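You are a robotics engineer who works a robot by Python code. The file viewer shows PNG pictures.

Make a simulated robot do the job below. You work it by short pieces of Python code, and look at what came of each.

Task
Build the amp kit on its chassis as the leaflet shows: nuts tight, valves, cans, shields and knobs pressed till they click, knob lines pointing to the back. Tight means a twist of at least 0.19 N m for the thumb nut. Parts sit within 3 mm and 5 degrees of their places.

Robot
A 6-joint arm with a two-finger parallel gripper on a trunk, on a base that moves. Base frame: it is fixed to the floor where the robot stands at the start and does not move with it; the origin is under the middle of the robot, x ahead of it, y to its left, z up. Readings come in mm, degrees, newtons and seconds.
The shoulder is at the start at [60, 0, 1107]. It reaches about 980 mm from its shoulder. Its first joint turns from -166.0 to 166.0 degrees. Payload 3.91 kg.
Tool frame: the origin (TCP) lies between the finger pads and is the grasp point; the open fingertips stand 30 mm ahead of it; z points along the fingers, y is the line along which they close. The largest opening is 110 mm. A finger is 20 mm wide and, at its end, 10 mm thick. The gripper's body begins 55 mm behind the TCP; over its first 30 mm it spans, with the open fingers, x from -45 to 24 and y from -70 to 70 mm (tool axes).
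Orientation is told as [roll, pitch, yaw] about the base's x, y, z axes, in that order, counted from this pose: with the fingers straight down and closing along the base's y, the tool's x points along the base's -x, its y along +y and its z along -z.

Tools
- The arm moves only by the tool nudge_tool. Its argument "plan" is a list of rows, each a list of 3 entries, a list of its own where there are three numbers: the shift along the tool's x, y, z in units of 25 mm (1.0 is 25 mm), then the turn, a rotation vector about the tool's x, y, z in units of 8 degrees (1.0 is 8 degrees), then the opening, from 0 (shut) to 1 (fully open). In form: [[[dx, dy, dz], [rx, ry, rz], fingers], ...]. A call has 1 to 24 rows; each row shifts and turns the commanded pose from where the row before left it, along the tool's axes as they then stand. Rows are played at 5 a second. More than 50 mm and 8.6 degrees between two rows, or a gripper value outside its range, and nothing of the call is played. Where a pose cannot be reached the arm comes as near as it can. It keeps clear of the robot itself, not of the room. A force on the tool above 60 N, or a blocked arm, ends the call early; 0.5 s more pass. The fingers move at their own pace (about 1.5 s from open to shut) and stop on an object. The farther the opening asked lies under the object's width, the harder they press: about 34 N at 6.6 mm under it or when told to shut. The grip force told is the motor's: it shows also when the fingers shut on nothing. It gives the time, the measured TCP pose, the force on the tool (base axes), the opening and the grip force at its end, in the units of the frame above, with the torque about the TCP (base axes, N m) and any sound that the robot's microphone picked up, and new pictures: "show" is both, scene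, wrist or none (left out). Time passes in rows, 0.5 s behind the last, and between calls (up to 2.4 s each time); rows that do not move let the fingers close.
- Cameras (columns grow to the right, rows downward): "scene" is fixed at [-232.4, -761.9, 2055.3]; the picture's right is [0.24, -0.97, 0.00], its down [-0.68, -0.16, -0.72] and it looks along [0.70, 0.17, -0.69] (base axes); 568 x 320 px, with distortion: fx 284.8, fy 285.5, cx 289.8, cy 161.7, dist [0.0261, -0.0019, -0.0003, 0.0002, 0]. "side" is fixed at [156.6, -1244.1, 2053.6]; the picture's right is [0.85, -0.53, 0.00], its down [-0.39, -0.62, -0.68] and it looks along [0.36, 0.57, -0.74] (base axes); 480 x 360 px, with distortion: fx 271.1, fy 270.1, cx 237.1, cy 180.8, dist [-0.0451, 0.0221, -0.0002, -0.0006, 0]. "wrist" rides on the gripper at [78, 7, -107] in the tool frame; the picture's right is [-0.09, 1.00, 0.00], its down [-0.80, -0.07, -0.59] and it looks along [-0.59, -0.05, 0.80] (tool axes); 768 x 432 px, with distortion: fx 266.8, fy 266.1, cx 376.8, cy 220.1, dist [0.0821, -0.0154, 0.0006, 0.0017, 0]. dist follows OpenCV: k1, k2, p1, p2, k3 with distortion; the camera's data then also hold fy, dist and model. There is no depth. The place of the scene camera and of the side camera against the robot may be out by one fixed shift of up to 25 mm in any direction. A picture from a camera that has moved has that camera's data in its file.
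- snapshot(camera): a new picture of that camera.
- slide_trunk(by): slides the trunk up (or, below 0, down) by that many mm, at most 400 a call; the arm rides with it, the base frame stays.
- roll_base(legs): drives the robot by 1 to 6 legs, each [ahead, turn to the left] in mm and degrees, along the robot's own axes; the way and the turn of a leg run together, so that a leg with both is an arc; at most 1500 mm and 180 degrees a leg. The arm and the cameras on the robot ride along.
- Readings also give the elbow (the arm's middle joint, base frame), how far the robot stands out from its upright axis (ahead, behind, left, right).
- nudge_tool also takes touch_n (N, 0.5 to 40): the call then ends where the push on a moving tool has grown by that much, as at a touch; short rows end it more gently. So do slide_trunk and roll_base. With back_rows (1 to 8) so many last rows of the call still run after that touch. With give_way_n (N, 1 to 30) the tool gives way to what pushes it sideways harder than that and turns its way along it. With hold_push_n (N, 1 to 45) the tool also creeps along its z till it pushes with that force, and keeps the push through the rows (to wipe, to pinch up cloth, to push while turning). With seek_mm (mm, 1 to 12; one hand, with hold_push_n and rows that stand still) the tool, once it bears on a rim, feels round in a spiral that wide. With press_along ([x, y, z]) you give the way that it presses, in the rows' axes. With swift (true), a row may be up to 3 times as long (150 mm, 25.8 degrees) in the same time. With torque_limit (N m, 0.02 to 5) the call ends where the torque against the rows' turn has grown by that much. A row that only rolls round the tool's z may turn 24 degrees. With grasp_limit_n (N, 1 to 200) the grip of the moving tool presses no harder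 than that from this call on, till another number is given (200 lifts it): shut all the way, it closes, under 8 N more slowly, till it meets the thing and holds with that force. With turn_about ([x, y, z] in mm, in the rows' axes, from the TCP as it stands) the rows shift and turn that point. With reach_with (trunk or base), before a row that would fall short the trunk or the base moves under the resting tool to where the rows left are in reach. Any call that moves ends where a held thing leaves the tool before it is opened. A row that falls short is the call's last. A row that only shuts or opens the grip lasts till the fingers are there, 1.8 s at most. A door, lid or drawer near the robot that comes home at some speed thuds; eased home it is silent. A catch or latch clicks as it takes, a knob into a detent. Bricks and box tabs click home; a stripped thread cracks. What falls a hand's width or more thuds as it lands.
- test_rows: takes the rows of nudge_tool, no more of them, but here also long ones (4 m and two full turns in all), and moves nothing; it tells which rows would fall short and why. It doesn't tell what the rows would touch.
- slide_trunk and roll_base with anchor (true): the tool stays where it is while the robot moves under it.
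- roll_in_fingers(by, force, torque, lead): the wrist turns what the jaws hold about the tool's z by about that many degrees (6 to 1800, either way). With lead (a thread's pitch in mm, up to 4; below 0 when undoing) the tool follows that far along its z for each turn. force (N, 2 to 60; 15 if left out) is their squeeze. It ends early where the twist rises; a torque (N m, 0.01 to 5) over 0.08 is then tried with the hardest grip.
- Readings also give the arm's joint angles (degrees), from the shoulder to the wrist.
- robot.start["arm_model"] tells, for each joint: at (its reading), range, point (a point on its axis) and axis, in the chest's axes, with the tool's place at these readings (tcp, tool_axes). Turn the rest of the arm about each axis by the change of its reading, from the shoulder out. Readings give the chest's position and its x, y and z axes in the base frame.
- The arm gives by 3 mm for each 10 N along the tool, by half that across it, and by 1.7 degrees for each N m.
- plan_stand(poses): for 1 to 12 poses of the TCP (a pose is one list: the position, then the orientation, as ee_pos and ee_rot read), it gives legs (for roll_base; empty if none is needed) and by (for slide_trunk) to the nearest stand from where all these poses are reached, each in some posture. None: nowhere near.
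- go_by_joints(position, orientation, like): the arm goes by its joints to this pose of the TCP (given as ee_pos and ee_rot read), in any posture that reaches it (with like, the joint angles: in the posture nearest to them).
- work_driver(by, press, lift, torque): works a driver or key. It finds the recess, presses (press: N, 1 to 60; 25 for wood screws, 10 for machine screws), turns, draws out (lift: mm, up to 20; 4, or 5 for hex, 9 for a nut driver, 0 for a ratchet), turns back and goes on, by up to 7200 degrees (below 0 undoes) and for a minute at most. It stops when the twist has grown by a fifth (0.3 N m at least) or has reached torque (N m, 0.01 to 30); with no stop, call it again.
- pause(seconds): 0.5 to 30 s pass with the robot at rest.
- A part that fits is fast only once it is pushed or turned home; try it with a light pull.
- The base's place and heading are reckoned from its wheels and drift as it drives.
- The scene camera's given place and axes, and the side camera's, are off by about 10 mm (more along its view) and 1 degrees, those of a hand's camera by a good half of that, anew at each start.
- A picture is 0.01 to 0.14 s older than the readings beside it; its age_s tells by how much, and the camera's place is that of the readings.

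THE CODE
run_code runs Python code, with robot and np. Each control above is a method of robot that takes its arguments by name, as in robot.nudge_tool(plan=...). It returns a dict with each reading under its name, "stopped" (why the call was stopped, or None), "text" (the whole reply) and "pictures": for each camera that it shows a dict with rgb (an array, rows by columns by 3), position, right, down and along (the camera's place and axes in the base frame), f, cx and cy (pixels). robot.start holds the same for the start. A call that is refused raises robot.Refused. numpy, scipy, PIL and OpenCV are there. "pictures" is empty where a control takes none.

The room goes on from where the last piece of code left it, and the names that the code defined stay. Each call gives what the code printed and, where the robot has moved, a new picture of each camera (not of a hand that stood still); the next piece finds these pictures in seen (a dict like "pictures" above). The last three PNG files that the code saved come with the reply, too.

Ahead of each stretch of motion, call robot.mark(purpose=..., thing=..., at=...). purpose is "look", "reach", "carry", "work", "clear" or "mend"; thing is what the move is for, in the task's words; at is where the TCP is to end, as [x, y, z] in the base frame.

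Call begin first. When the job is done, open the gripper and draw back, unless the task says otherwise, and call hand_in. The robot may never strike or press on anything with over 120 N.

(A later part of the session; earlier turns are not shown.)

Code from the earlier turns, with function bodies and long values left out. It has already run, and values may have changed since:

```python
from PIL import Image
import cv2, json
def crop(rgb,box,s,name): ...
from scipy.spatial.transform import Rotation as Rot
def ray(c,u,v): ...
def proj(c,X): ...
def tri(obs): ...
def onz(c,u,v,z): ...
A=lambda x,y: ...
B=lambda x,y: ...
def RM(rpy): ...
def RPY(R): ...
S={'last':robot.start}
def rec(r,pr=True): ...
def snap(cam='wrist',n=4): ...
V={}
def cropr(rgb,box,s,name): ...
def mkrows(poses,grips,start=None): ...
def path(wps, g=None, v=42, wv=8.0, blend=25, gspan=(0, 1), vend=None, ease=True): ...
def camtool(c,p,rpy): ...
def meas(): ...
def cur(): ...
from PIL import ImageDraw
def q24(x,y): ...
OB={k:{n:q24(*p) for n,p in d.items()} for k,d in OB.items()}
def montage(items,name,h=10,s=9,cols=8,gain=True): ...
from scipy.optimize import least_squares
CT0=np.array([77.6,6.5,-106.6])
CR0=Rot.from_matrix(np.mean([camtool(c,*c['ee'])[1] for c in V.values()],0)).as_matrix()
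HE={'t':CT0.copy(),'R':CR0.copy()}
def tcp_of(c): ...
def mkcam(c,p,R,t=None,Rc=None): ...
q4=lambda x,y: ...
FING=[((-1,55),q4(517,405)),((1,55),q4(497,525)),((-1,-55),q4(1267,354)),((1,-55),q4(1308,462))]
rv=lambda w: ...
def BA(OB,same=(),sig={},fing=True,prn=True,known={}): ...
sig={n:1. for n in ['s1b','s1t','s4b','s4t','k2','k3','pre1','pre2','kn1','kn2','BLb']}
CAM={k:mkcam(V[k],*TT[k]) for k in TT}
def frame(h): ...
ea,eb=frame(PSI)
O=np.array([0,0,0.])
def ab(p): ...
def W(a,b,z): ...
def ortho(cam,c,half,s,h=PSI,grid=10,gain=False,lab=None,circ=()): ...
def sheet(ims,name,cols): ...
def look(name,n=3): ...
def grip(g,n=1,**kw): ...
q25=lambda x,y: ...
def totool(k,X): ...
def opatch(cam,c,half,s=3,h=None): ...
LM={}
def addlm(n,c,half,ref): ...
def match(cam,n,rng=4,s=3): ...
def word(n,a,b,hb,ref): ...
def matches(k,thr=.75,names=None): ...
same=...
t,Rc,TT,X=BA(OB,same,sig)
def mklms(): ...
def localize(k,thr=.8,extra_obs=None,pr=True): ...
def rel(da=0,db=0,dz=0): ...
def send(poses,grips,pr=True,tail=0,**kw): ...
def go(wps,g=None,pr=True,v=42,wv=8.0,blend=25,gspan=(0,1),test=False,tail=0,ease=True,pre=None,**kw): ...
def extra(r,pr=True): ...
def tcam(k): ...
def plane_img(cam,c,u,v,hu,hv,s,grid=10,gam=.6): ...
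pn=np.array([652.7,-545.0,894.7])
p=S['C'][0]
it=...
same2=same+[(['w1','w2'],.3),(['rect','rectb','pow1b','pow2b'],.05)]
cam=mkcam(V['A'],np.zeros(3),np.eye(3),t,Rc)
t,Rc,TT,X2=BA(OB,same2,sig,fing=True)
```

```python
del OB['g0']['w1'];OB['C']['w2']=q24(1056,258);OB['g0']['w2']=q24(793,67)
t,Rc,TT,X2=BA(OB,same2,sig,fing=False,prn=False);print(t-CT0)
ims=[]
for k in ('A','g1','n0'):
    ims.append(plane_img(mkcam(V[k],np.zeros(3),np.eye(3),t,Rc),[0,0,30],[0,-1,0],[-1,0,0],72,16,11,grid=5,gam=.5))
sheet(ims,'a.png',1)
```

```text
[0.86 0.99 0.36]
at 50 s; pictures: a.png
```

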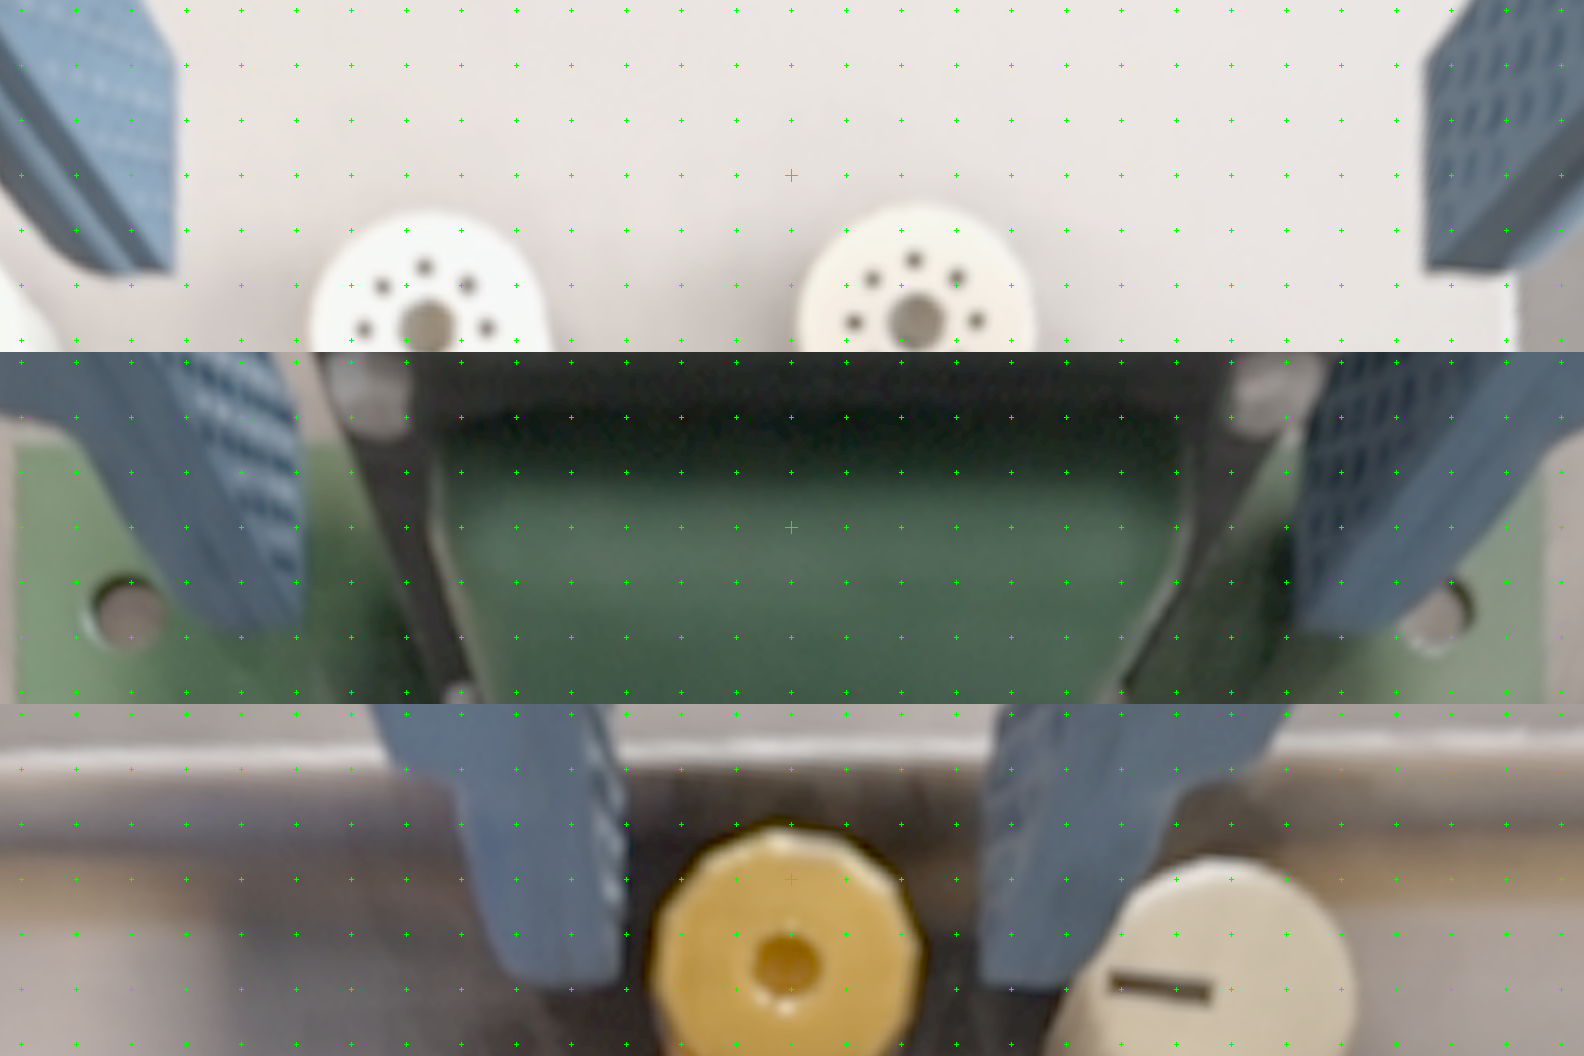

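```python
import inspect
def BA(OB,same=(),sig={},prn=True):
    vs=[k for k in OB if len(OB[k])];cnt={}
    for k in vs:
        for n in OB[k]: cnt[n]=cnt.get(n,0)+1
    names=[n for n in cnt if cnt[n]>1]
    T={k:tcp_of(V[k]) for k in vs}
    X0=[X[n] if n in X else (LM[n]['X'] if n in LM else tri([(mkcam(V[k],*T[k]),*OB[k][n]) for k in vs if n in OB[k]])[0]) for n in names]
    x0=np.r_[np.zeros(6+6*len(vs)),np.ravel(X0)]
    def un(x):
        t=CT0+x[:3];Rc=rv(x[3:6])@CR0
        TT={k:(T[k][0]+x[6+6*i:9+6*i],rv(x[9+6*i:12+6*i])@T[k][1]) for i,k in enumerate(vs)}
        return t,Rc,TT,dict(zip(names,x[6+6*len(vs):].reshape(-1,3)))
    def res(x,det=False):
        t,Rc,TT,X=un(x);r=[x[:3]/4,x[3:6]/.6];D={}
        for i,k in enumerate(vs):
            r+=[x[6+6*i:9+6*i]/.6,x[9+6*i:12+6*i]/.15]
            cam=mkcam(V[k],*TT[k],t,Rc);ns=[n for n in OB[k] if n in X]
            if not ns: continue
            e=proj(cam,[X[n] for n in ns])-np.array([OB[k][n] for n in ns]);D[k]=dict(zip(ns,e))
            r.append((e/np.array([sig.get(n,.5) for n in ns])[:,None]).ravel())
        cam=mkcam(V['A'],np.zeros(3),np.eye(3),t,Rc)
        F=np.array([onz(cam,*uv,30) for _,uv in FING])
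        r.append([(F[:2,1].mean()-F[2:,1].mean()-110)/.25,F[:,1].mean()/.2,F[:,0].mean()/.7]);D['fing']={0:F.mean(0)-[0,0,30]}
        for g,s in same:
            z=np.array([X[n][2] for n in g if n in X]);r.append((z-z.mean())/s)
        return D if det else np.concatenate(r)
    s=least_squares(res,x0,loss='soft_l1',f_scale=1.5)
    if prn:
        sd_=np.sqrt(np.diag(np.linalg.inv(s.jac.T@s.jac)))
        print('cost',s.cost,'dt',s.x[:3],sd_[:3],'dr',s.x[3:6],sd_[3:6])
        for k,d in res(s.x,True).items():
            dd={n:e.round(1).tolist() for n,e in d.items() if np.abs(e).max()>1 or k=='fing'}
            if dd: print(k,dd)
    return un(s.x)
t,Rc,TT,X2=BA(OB,same2,sig)
for n in ['rect','pow1','pow2','MAINSL','FIL1L','POW2R','BL','BR','s1b','s3t','s4t','n4','kn1','w1','w2','gh1']: print(n,X2[n],ab(X2[n])-ab(X[n]) if n in X else '')
```

```text
cost 44.86453697081305 dt [0.38 1.42 4.68] [0.58 0.3  0.33] dr [-0.16 -0.01 -0.39] [0.07 0.1  0.07]
B {'s1b': [-1.2, 0.7]}
C {'BLb': [-0.5, -1.3]}
D {'BLb': [0.5, 1.5]}
m2 {'w1': [-1.0, 0.5], 'w2': [1.4, -1.2]}
fing {0: [1.3, -0.1, -0.0]}
rect [ 420.35 -754.27  926.75] [-1.42  0.17  0.61]
pow1 [ 399.67 -826.43  926.75] [-1.42  0.4   0.61]
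pow2 [ 379.78 -893.54  926.75] [-1.43  0.6   0.61]
MAINSL [ 517.81 -691.09  911.79] [-1.59 -0.05  0.62]
FIL1L [ 433.5  -606.35  911.78] [-1.32 -0.22  0.62]
POW2R [ 349.74 -894.7   911.79] [-1.34  0.62  0.62]
BL [ 584.05 -615.76  911.12] [-1.62 -0.25  0.61]
BR [  467.16 -1016.28   911.57] [-1.74  0.83  0.62]
s1b [ 536.44 -629.05  911.5 ] [-1.55 -0.17  0.6 ]
s3t [ 470.4  -855.3   930.02] [-1.64  0.4   0.59]
s4t [ 433.51 -978.57  931.66] [-1.63  0.77  0.57]
n4 [ 651.02 -545.    875.16] [-1.64 -0.41  0.71]
kn1 [ 612.87 -530.17  879.54] [-1.38 -0.44  0.7 ]
w1 [ 691.42 -540.34  877.47] 
w2 [ 646.87 -530.59  877.08] 
gh1 [ 511.81 -423.63  864.62] [-1.31 -0.54  0.47]
at 50 s; pictures: none, as the robot has not moved
```

```python
X=X2;HE['t'],HE['R']=t,Rc
for k in V:
    if k in TT: CAM[k]=mkcam(V[k],*TT[k]);CAM[k]['tcp']=TT[k]
    elif k in CAM: CAM[k]=mkcam(V[k],*tcp_of(V[k]));CAM[k]['tcp']=tcp_of(V[k])
O[:2]=X['rect'][:2];ZC=911.78;ZT=862.8
mklms()
for n in ('rect','pow1','pow2'): addlm(n+'b',X[n]+7.5*ea,(4.5,10),'A')
ST={'s1':(75.7,152.9),'s2':(75.7,3.4),'s3':(75.7,-82.9),'s4':(75.7,-212.9)}
p,R=CAM['n0']['tcp'];print(totool('n0',X['n4']),totool('n0',X['kn1']),totool('n0',X['w1']),totool('n0',X['w2']),p)
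d=X['n4']-p;d[2]=ZT+32.5-p[2];print(d)
c0=S['C'][0]
r=go([(c0+[d[0],d[1],-6],None),(c0+d,None)],v=5,blend=3,ease=False,touch_n=4)
look('n1');print(totool('n1',onz(CAM['n1'],375,180,875.1)))
cropr(V['n1']['rgb'],(250,110,500,300),5,'a.png')
```

```text
[ 2.48  0.44 43.21] [  7.69 -40.17  38.97] [16.72 38.53 40.77] [15.46 -7.06 41.31] [ 650.14 -547.33  918.37]
[  0.88   2.33 -23.07]
t 51.8 pos [ 653.4 -544.1  897.2] rot [  -0.2    0.1 -104.1] F [0.8, 0.1, 0.6] T [0.01, 0.03, -0.02] grip 31.4 0.0 stopped None
   M-C [-0.18 -1.43 -0.43] [ 0.15  0.17 -0.1 ] M ab [165.16 266.84 897.2 ]
   >> ["joints allow a turn about the tool's z of: [80.0, -250.0]"]
[12.54  1.83 22.16]
at 52 s; pictures: scene, wrist, side, a.png
```

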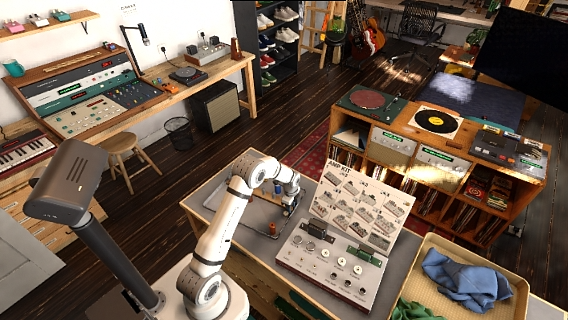

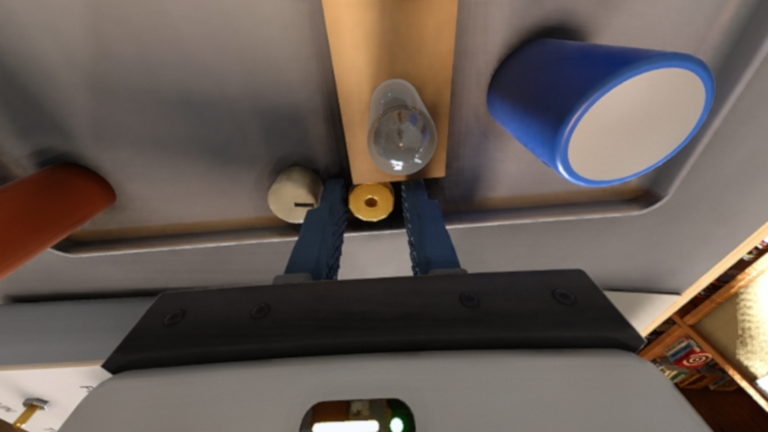

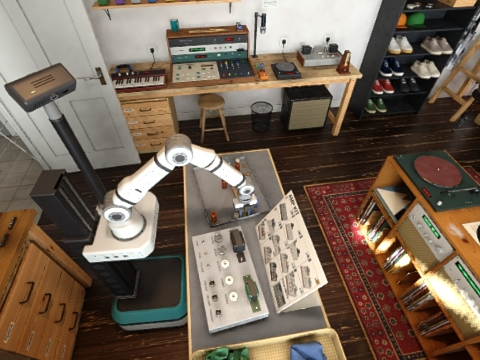

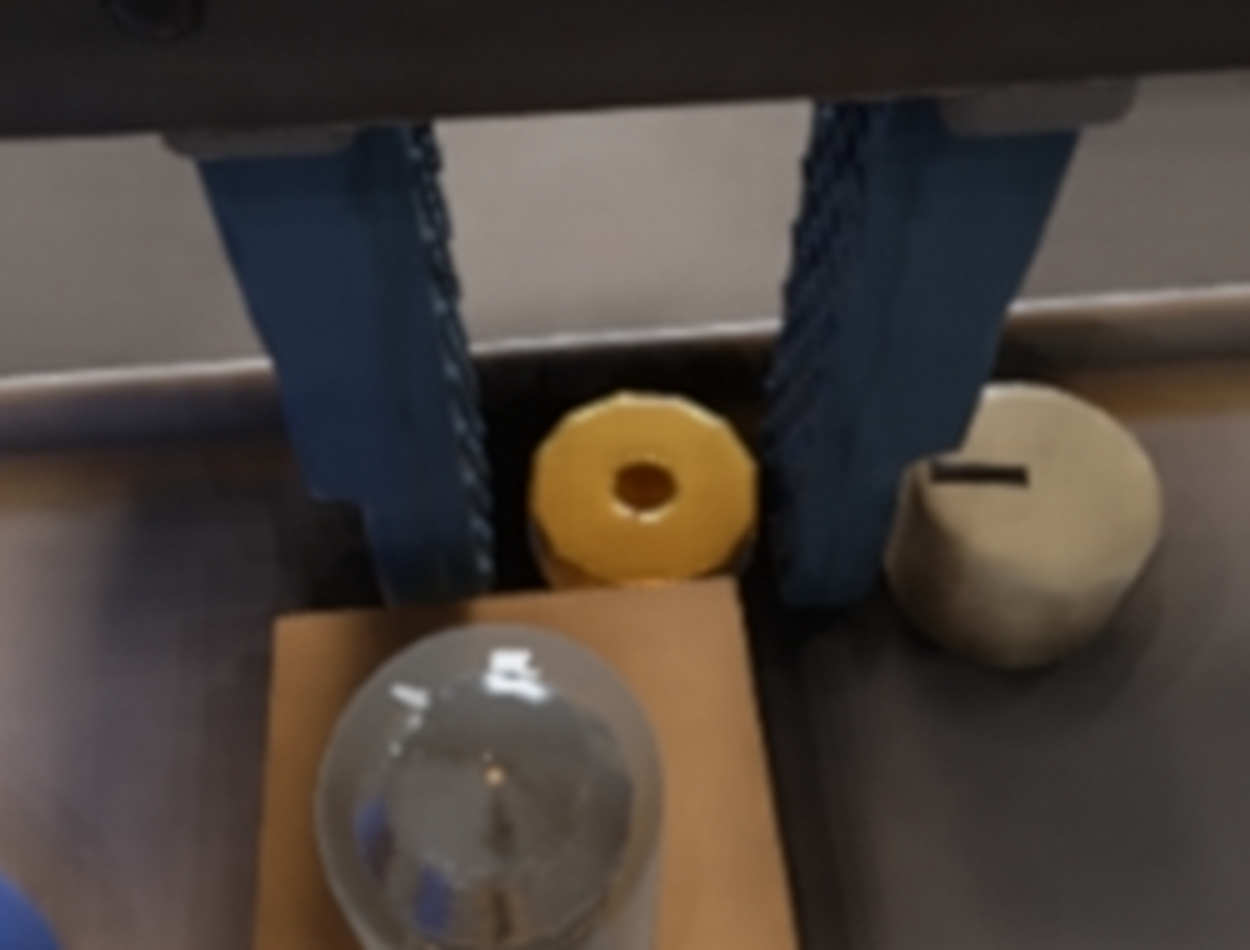

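```python
q5=lambda x,y:(500-x/5-.5,300-y/5-.5)
print(totool('n1',onz(CAM['n1'],*q5(644,485),875.16)),CAM['n1']['tcp'][0])
r=grip(0)
look('n2')
def toolimg(k,z,half=20,s=14,c=(0,0),circ=(),grid=5,gam=.7):
    im=plane_img(tcam(k),[c[0],c[1],z],[0,-1,0],[-1,0,0],half,half,s,grid=grid,gam=gam);d=ImageDraw.Draw(im);m=im.width/2-.5
    for r_ in circ:
        for th in np.radians(np.arange(0,360,4)): d.point([m+r_*s*np.cos(th),m+r_*s*np.sin(th)],fill=(255,0,255))
    d.text((3,3),k+' z=%.1f'%z,fill=(255,0,255));return im
sheet([toolimg('n0',43.2,circ=[3.2,12.5]),toolimg('n1',21.5,circ=[3.2,12.5]),toolimg('n2',21.5,circ=[3.2,12.5])],'a.png',3)
```

```text
[-1.05 -1.72 22.08] [ 653.06 -544.96  897.24]
t 52.6 pos [ 651.6 -544.2  897.2] rot [   0.    -0.3 -103.9] F [-0.1, 0.2, 0.3] T [-0.01, -0.01, -0.05] grip 22.7 33.9 stopped None
   >> ['mean force: [-0.03, -0.19, 0.07]', "joints allow a turn about the tool's z of: [80.0, -250.0]"]
at 53 s; pictures: scene, wrist, side, a.png
```

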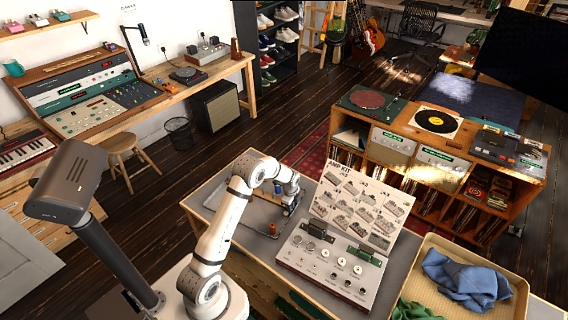

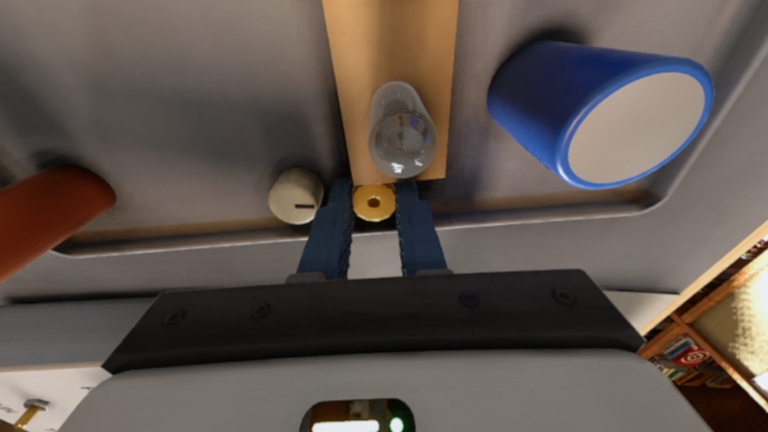

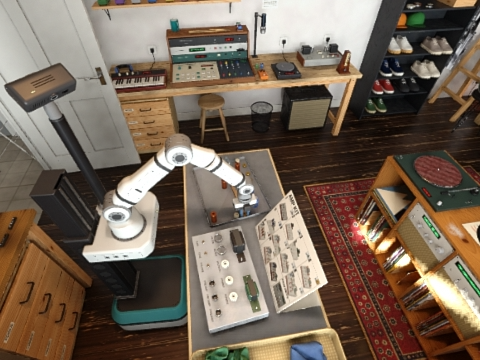

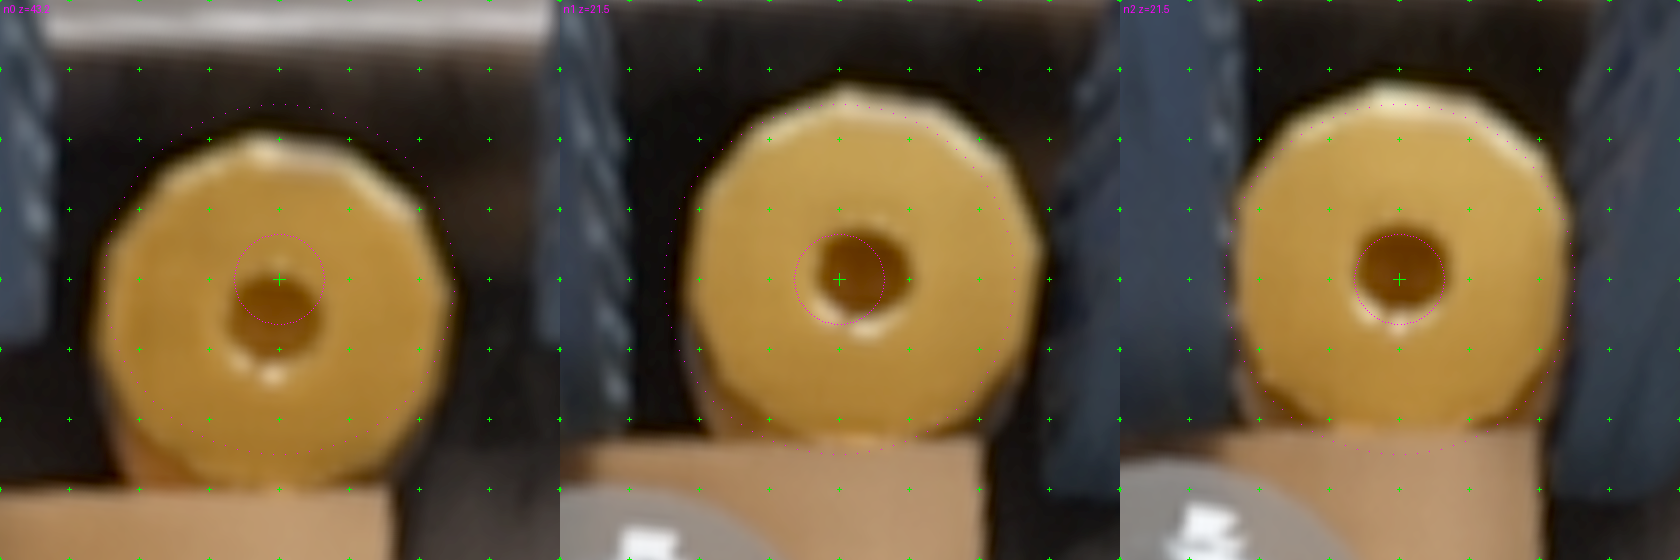

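```python
p=S['C'][0];tg=W(*ST['s1'],990)
robot.mark(purpose='carry',thing='thumb nut',at=W(*ST['s1'],962).tolist())
r=go([(np.r_[p[:2],1005],None),(np.r_[tg[:2],1012],[0,0,-61]),(tg,None)],blend=22)
look('n3');p,R=localize('n3')
cropr(V['n3']['rgb'],(100,0,668,300),2.5,'a.png')
sheet([toolimg('n3',22,circ=[3.2,12.5])]+[ortho(CAM['n3'],W(*ST['s1'],z),20,14,grid=5,circ=[2.5],gain=.7) for z in (ZC+2,ZC+18)],'b.png',3)
```

```text
t 55.1 pos [ 533.9 -628.2  989.9] rot [ -0.3   0.  -60.9] F [-1.1, 0.2, -0.8] T [0.0, -0.04, -0.01] grip 22.7 34.0 stopped None
   M-C [-1.8   0.36 -0.1 ] [-0.15  0.26  0.1 ] M ab [ 73.87 152.74 989.9 ]
   >> ["joints allow a turn about the tool's z of: [140.0, -200.0]"]
loc n3 17 lm ['rect', 'FIL1L', 'FIL1R', 'FIL2L', 'FIL2R', 'RECTL', 'RECTR', 'POW1L', 'POW1R', 'PRE1L', 'PRE1R', 'PRE2L', 'TONEL', 'TONER', 'VOLL', 'VOLR', 'rectb'] dx [ 0.08  0.62  0.12  0.02  0.01 -0.01] rms px 0.06 
   TCP ab [ 74.5  152.62 989.48] [ -0.19   0.02 -61.03]  C ab [ 75.7 152.9 990. ]
at 55 s; pictures: scene, wrist, side, a.png, b.png
```

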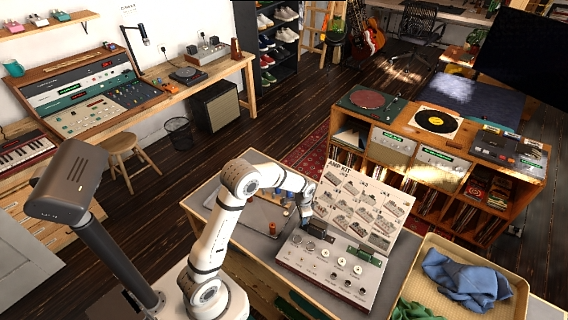

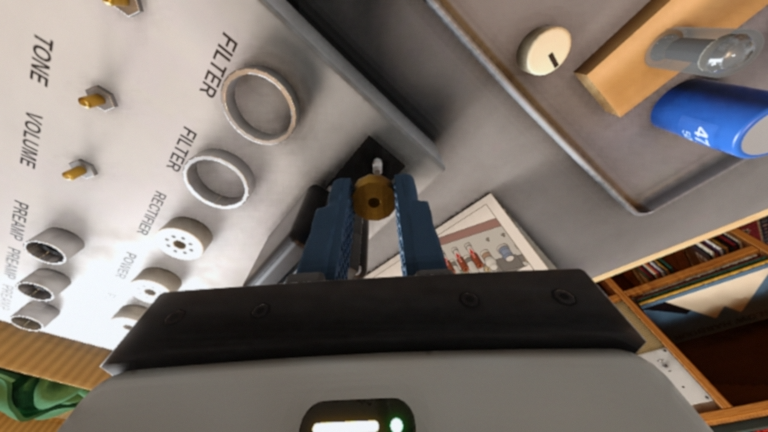

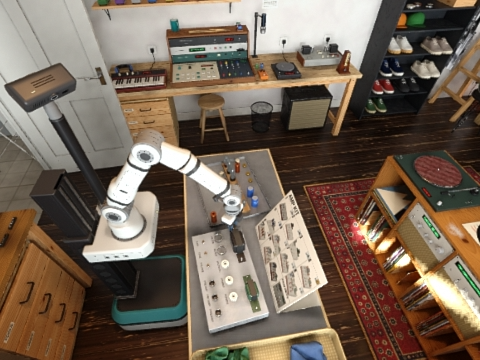

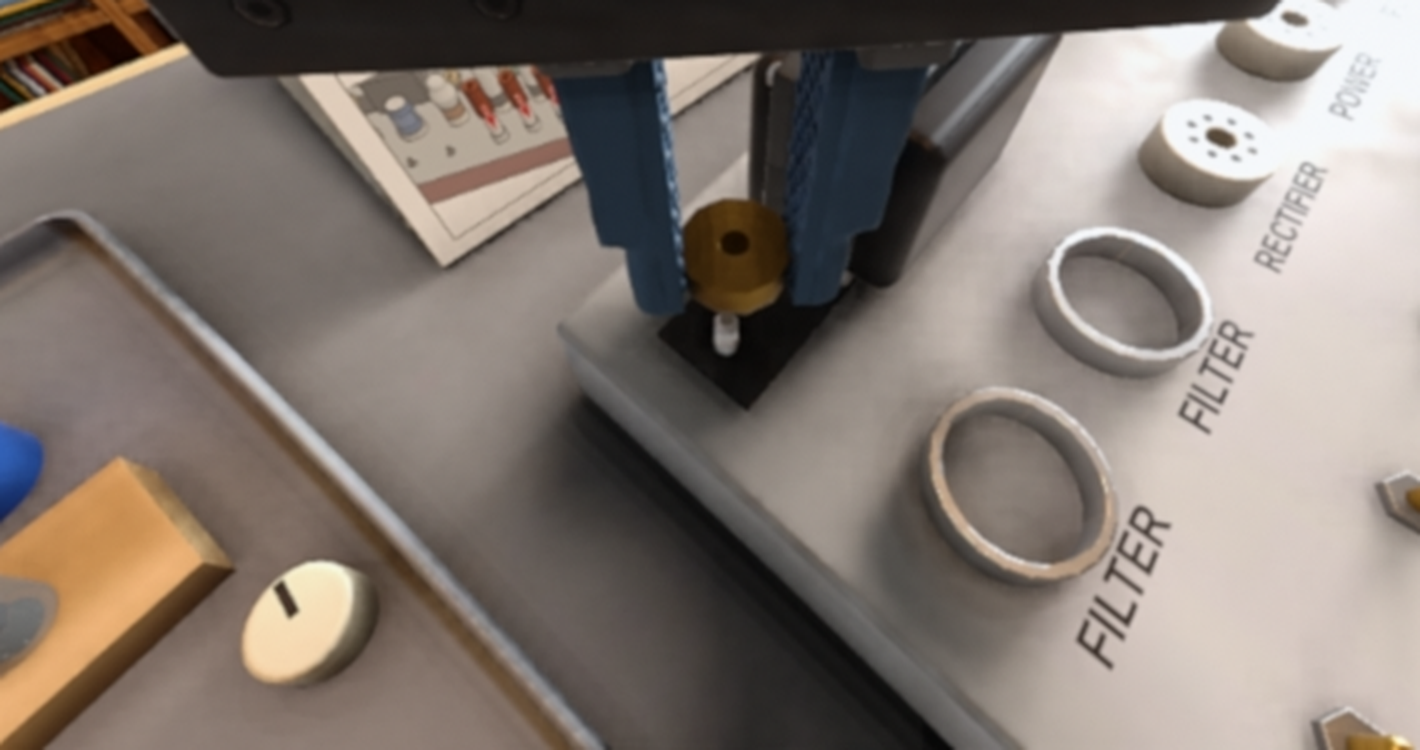

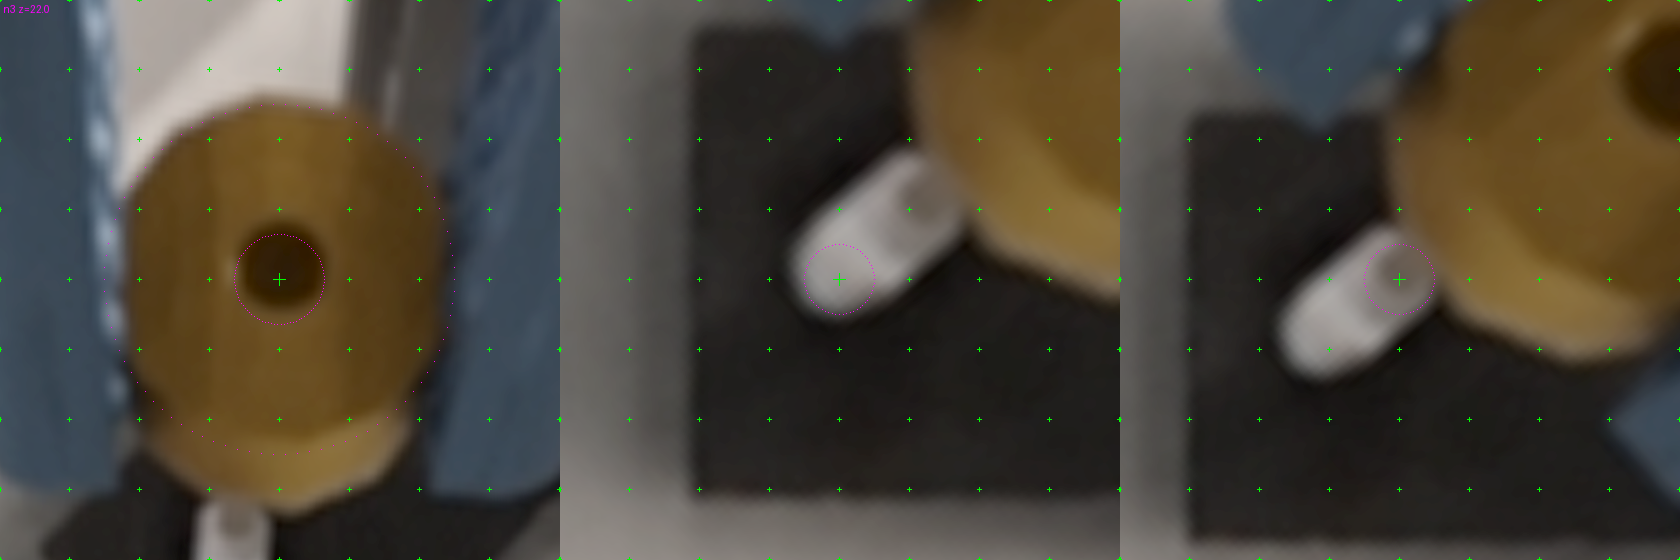

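```python
ST={'s1':(76.0,153.0),'s2':(76.0,3.4),'s3':(76.0,-82.9),'s4':(76.0,-212.9)}
def err(k,h,tgt):
    p,R=CAM[k]['tcp'];q=ab(p+R@np.array(h,float));e=np.array(tgt)-q[:2];print('   part at',q,'err',e);return e,q[2]
hn=[-0.7,-0.1,34.3]
e,z=err('n3',hn,ST['s1'])
r=go([(rel(e[0],e[1],934.5-z),None)],v=12)
look('n4');localize('n4');e,z=err('n4',hn,ST['s1'])
r=go([(rel(e[0],e[1],-1),None),(rel(e[0],e[1],-20),None)],v=2.5,ease=False,blend=0,touch_n=4)
look('n5');localize('n5');e,z=err('n5',hn,ST['s1'])
cropr(V['n5']['rgb'],(250,110,500,300),5,'a.png')
```

```text
part at [ 74.84 151.98 955.18] err [1.16 1.02]
t 55.9 pos [ 535.5 -627.8  967.2] rot [ -0.3   0.  -61. ] F [0.6, -0.2, -0.2] T [0.0, -0.01, 0.0] grip 22.7 34.4 stopped None
   M-C [-1.6   0.11 -2.12] [-0.15  0.26 -0.  ] M ab [ 75.3  153.57 967.2 ]
   >> ["joints allow a turn about the tool's z of: [140.0, -200.0]"]
loc n4 6 lm ['FIL1L', 'FIL1R', 'FIL2L', 'FIL2R', 'RECTL', 'RECTR'] dx [ 0.45  0.87  0.12 -0.03  0.01 -0.01] rms px 0.06 
   TCP ab [ 75.73 153.6  967.27] [ -0.27   0.08 -61.1 ]  C ab [ 76.86 153.92 969.32]
   part at [ 76.01 152.95 932.97] err [-0.01  0.05]
t 58.0 pos [ 536.2 -627.8  954.6] rot [ -0.3   0.  -61. ] F [-0.5, 1.8, 0.6] T [0.03, 0.0, 0.02] grip 22.7 33.8 stopped stopped in row 8: the force on the tool changed by as much as was asked; the commanded pose now lies on the row's line, as far along as the tool got
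   M-C [-0.91  0.06  0.  ] [-0.15  0.26 -0.  ] M ab [ 75.97 153.77 954.6 ]
   >> ["joints allow a turn about the tool's z of: [140.0, -200.0]"]
loc n5 6 lm ['FIL1L', 'FIL1R', 'FIL2L', 'FIL2R', 'RECTL', 'RECTR'] dx [ 0.53  0.85 -0.45  0.03 -0.05  0.03] rms px 0.05 
   TCP ab [ 75.66 153.93 953.87] [ -0.16  -0.01 -61.11]  C ab [ 76.86 153.96 954.6 ]
   part at [ 76.02 153.3  919.57] err [-0.02 -0.3 ]
at 58 s; pictures: scene, wrist, side, a.png
```

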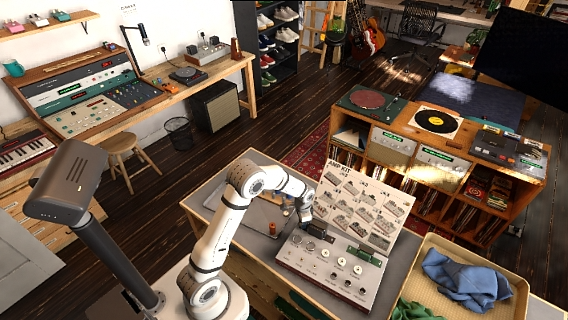

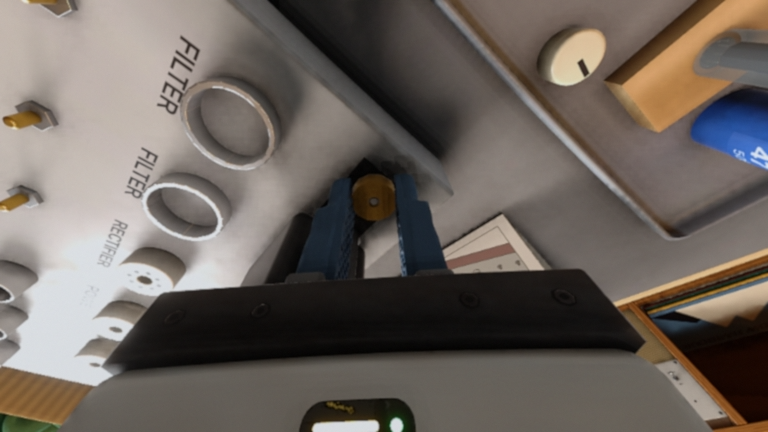

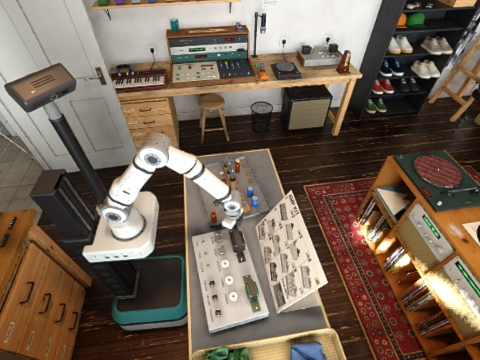

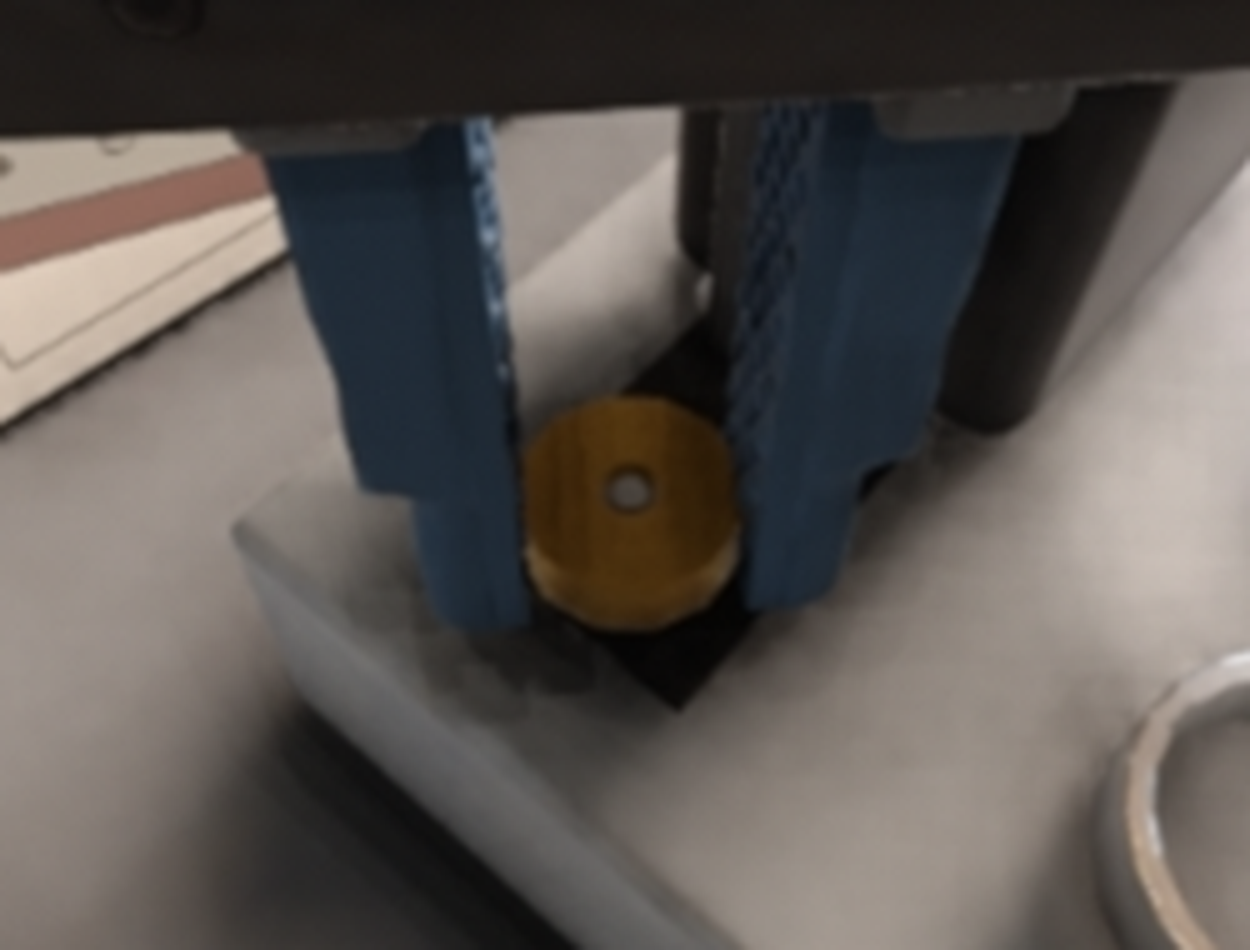

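```python
robot.mark(purpose='work',thing='thumb nut',at=rel(0,0,-6).tolist())
r=rec(robot.roll_in_fingers(by=360,force=15,torque=0.25,lead=1.0));print(r['text'])
S['C']=meas();S['yaw']=S['yaw_t']=r['ee_rot'][2];S['g']=r['grip_width']/110
look('n6');localize('n6')
cropr(V['n6']['rgb'],(250,110,500,300),5,'a.png')
```

```text
t 82.7 pos [ 534.4 -628.   952.8] rot [ -0.9   0.2 153.3] F [-0.8, 0.5, 0.3] T [-0.01, 0.06, 0.0] grip 24.9 13.0 stopped the arm has no room for the strokes
time: 82.7
ee_pos: [534.4, -628.0, 952.8]
ee_rot: [-0.9, 0.2, 153.3]
contact_force: [-0.8, 0.5, 0.3]
ft_torque: [-0.01, 0.06, 0.0]
grip_width: 24.9
finger_force: 13.0
joint angles: [7.2, 31.3, 0.0, 111.6, 1.3, 36.9, 172.8]
elbow: [320.1, -490.7, 1430.8]
trunk travel left (down, up): [-532.0, 78.0]
robot x, y, heading: [65.2, -336.4, -25.6]
stands out: [653.0, 260.0, 263.0, 263.0]
chest position: [63.2, -336.1, 1107.0]
chest axes: [[0.9008, -0.4342, 0.0], [0.4342, 0.9008, -0.0001], [0.0, 0.0001, 1.0]]
fingers rolled: 123.0
strokes: 5
stopped: the arm has no room for the strokes
loc n6 1 lm ['PRE1L'] dx [ 0.04  0.61 -0.57  0.07 -0.09 -0.08] rms px 0.04 
   TCP ab [ 74.17 152.98 952.1 ] [ -0.74   0.36 153.39]  C ab [ 74.3  153.07 952.8 ]
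at 83 s; pictures: scene, wrist, side, a.png
```

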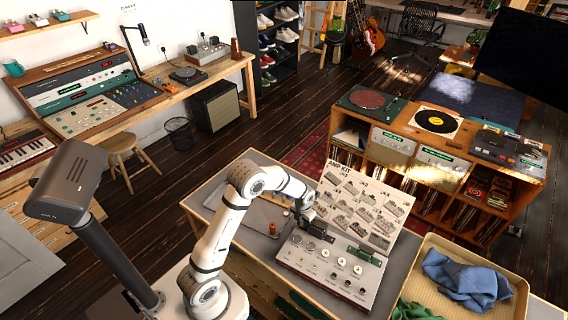

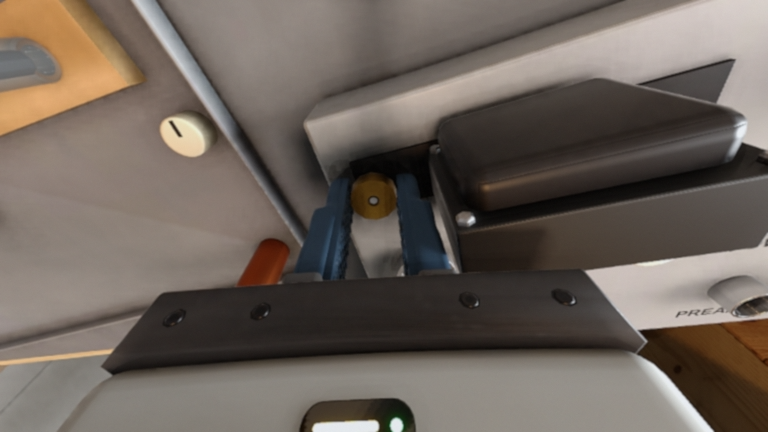

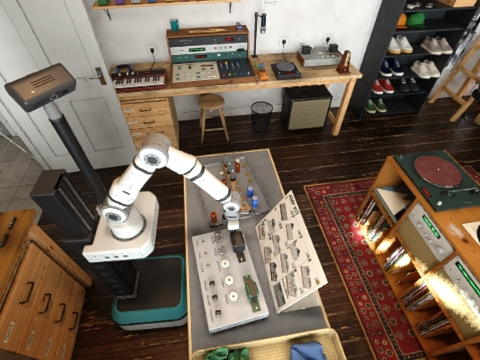

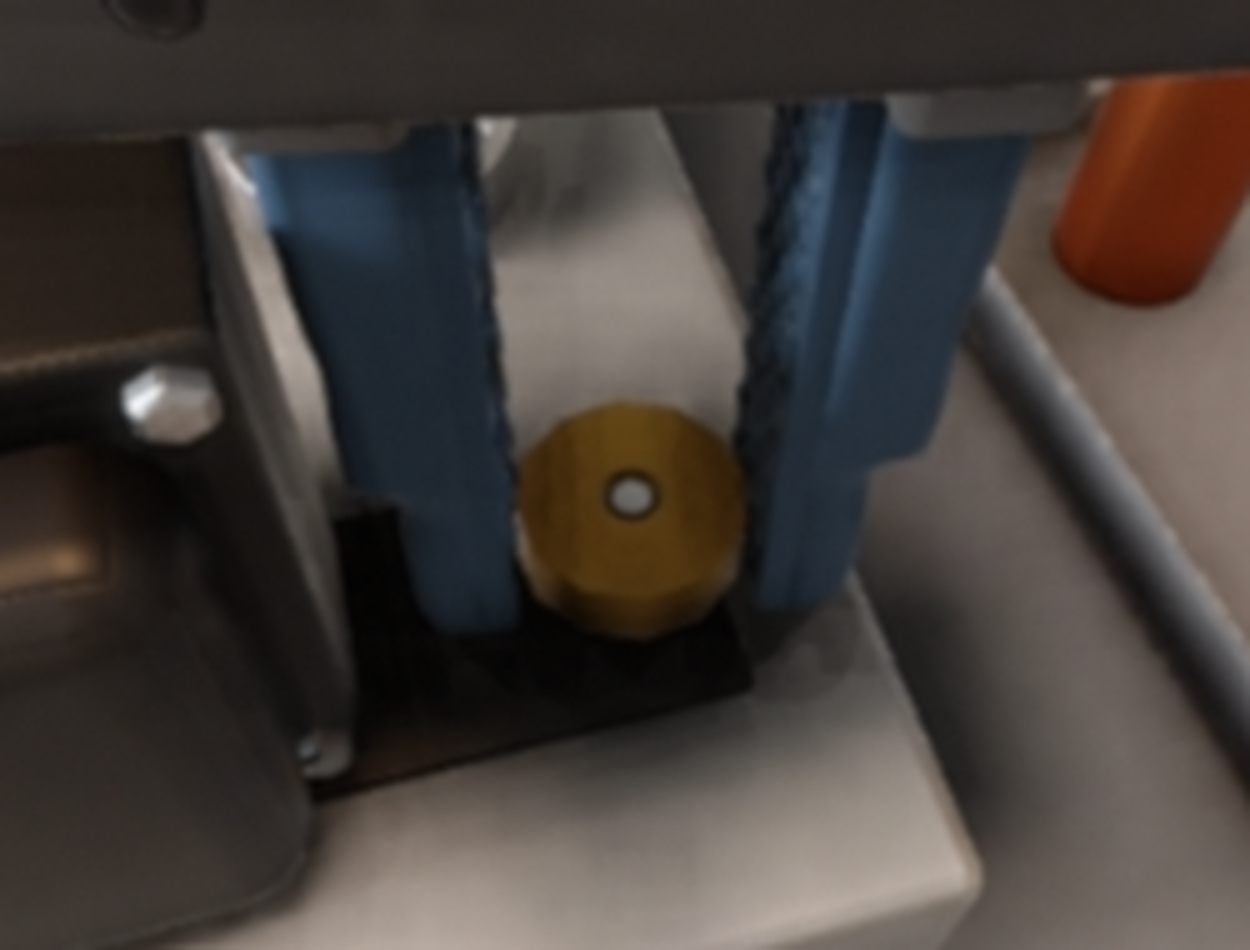

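```python
S['yaw']=S['yaw_t']=-206.7
def roll(deg,g,step=24,pre=0,post=None,pr=True,**kw):
    # deg>0: clockwise from above (tightens); rows only roll
    n=int(np.ceil(abs(deg)/step));rows=[[[0,0,0],[0,0,0],g]]*pre+[[[0,0,0],[0,0,deg/n/8],g]]*n
    if post is not None: rows+=[[[0,0,0],[0,0,0],post]]
    y0=S['yaw'];r=rec(robot.nudge_tool(plan=rows,**kw),pr);S['g']=g if (post is None or r['stopped']) else post
    ym=r['ee_rot'][2]
    if r['stopped']:
        import re;m=re.search(r'row (\d+)',r['stopped']);j=int(m.group(1))-pre if m else n/2
        ye=y0-deg*min(j,n)/n;y=ym+360*round((ye-ym)/360)
    else: y=y0-deg
    S['C']=(S['C'][0],S['C'][1]@Rot.from_euler('z',y0-y,degrees=True).as_matrix());S['yaw']=S['yaw_t']=y
    if pr: print('   yaw',round(y,1),'j7',r['joint angles'][-1],'M ab',ab(meas()[0]))
    extra(r,pr);return r
r=grip(29/110)
look('n7')
r=roll(-145,29/110)
look('n8');localize('n8')
sheet([toolimg(k,21.5,circ=[3.2,12.5]) for k in ('n5','n6','n7','n8')],'a.png',2)
```

```text
t 84.0 pos [ 533.6 -628.4  953.5] rot [ -1.1   0.  153.3] F [-0.4, 0.6, -0.3] T [0.01, -0.04, 0.03] grip 28.9 0.1 stopped None
   >> ['mean force: [0.12, 0.95, 0.2]', "joints allow a turn about the tool's z of: [0.0, -340.0]"]
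t 85.7 pos [ 536.2 -627.9  952.8] rot [  0.6   0.5 -62.1] F [0.3, 0.0, 0.3] T [-0.01, -0.03, 0.01] grip 28.9 0.1 stopped None
   yaw -61.7 j7 28.4 M ab [ 76.   153.67 952.8 ]
   >> ["joints allow a turn about the tool's z of: [140.0, -200.0]"]
loc n8 6 lm ['FIL1L', 'FIL1R', 'FIL2L', 'FIL2R', 'RECTL', 'RECTR'] dx [-0.28  0.8   0.28 -0.02  0.04 -0.03] rms px 0.05 
   TCP ab [ 75.63 153.69 952.23] [  0.6    0.4  -62.05]  C ab [ 74.3  153.07 952.8 ]
at 86 s; pictures: scene, wrist, side, a.png
```

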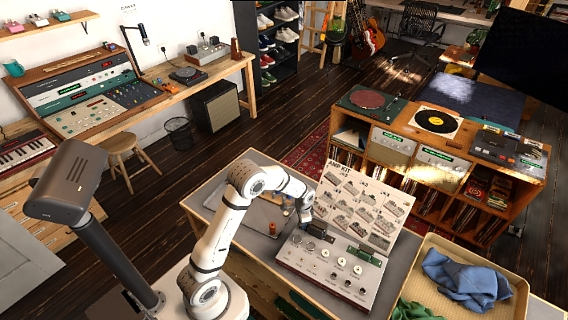

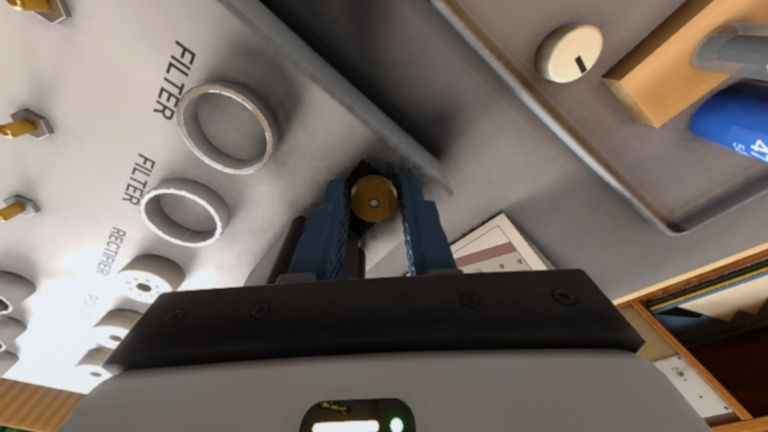

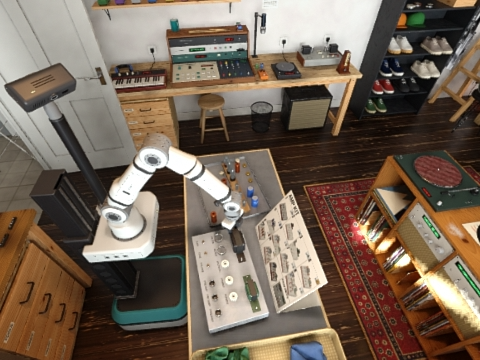

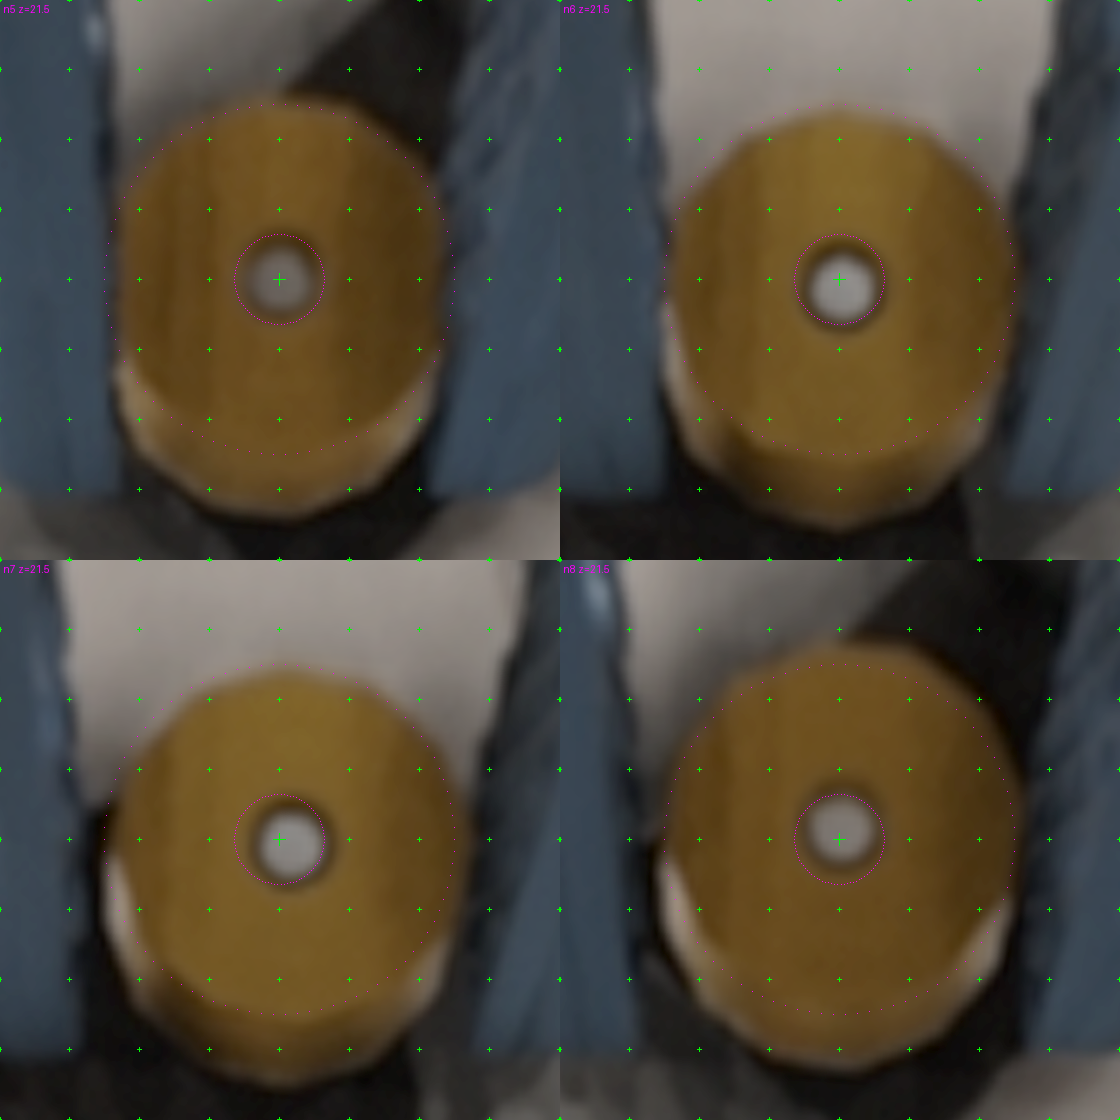

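```python
p,R=CAM['n8']['tcp'];S['C']=(p.copy(),R.copy());S['yaw']=S['yaw_t']=-62.05
tg=W(*ST['s1'],952.5)
r=go([(tg,[0,0,-62])],v=10)
r=roll(-192,29/110)
look('n9')
r=roll(330,23/110,pre=1,torque_limit=0.08)
look('n10')
sheet([toolimg(k,21.5,circ=[3.2,12.5]) for k in ('n9','n10')],'a.png',2)
```

```text
t 86.3 pos [ 534.6 -628.   952.5] rot [ -0.1   0.  -62.1] F [0.1, 0.2, 0.2] T [0.0, 0.0, 0.03] grip 28.9 0.1 stopped None
   M-C [-1.42  0.55  0.  ] [-0.05  0.09 -0.1 ] M ab [ 74.49 153.13 952.5 ]
   >> ["joints allow a turn about the tool's z of: [140.0, -200.0]"]
t 88.4 pos [ 535.  -629.1  951.5] rot [  0.3   0.3 130. ] F [0.6, -0.7, -0.4] T [-0.01, 0.02, 0.0] grip 28.9 0.1 stopped None
   yaw 130.0 j7 -161.8 M ab [ 75.18 152.19 951.5 ]
   >> ["joints allow a turn about the tool's z of: [330.0, -10.0]"]
t 92.1 pos [ 535.5 -629.4  952.5] rot [  0.2   0.  159.6] F [2.2, 1.9, 0.2] T [0.01, -0.03, 0.02] grip 23.5 4.7 stopped None
   yaw -200.0 j7 168.1 M ab [ 75.74 152.04 952.5 ]
   >> ["joints allow a turn about the tool's z of: [0.0, -340.0]"]
at 92 s; pictures: scene, wrist, side, a.png
```

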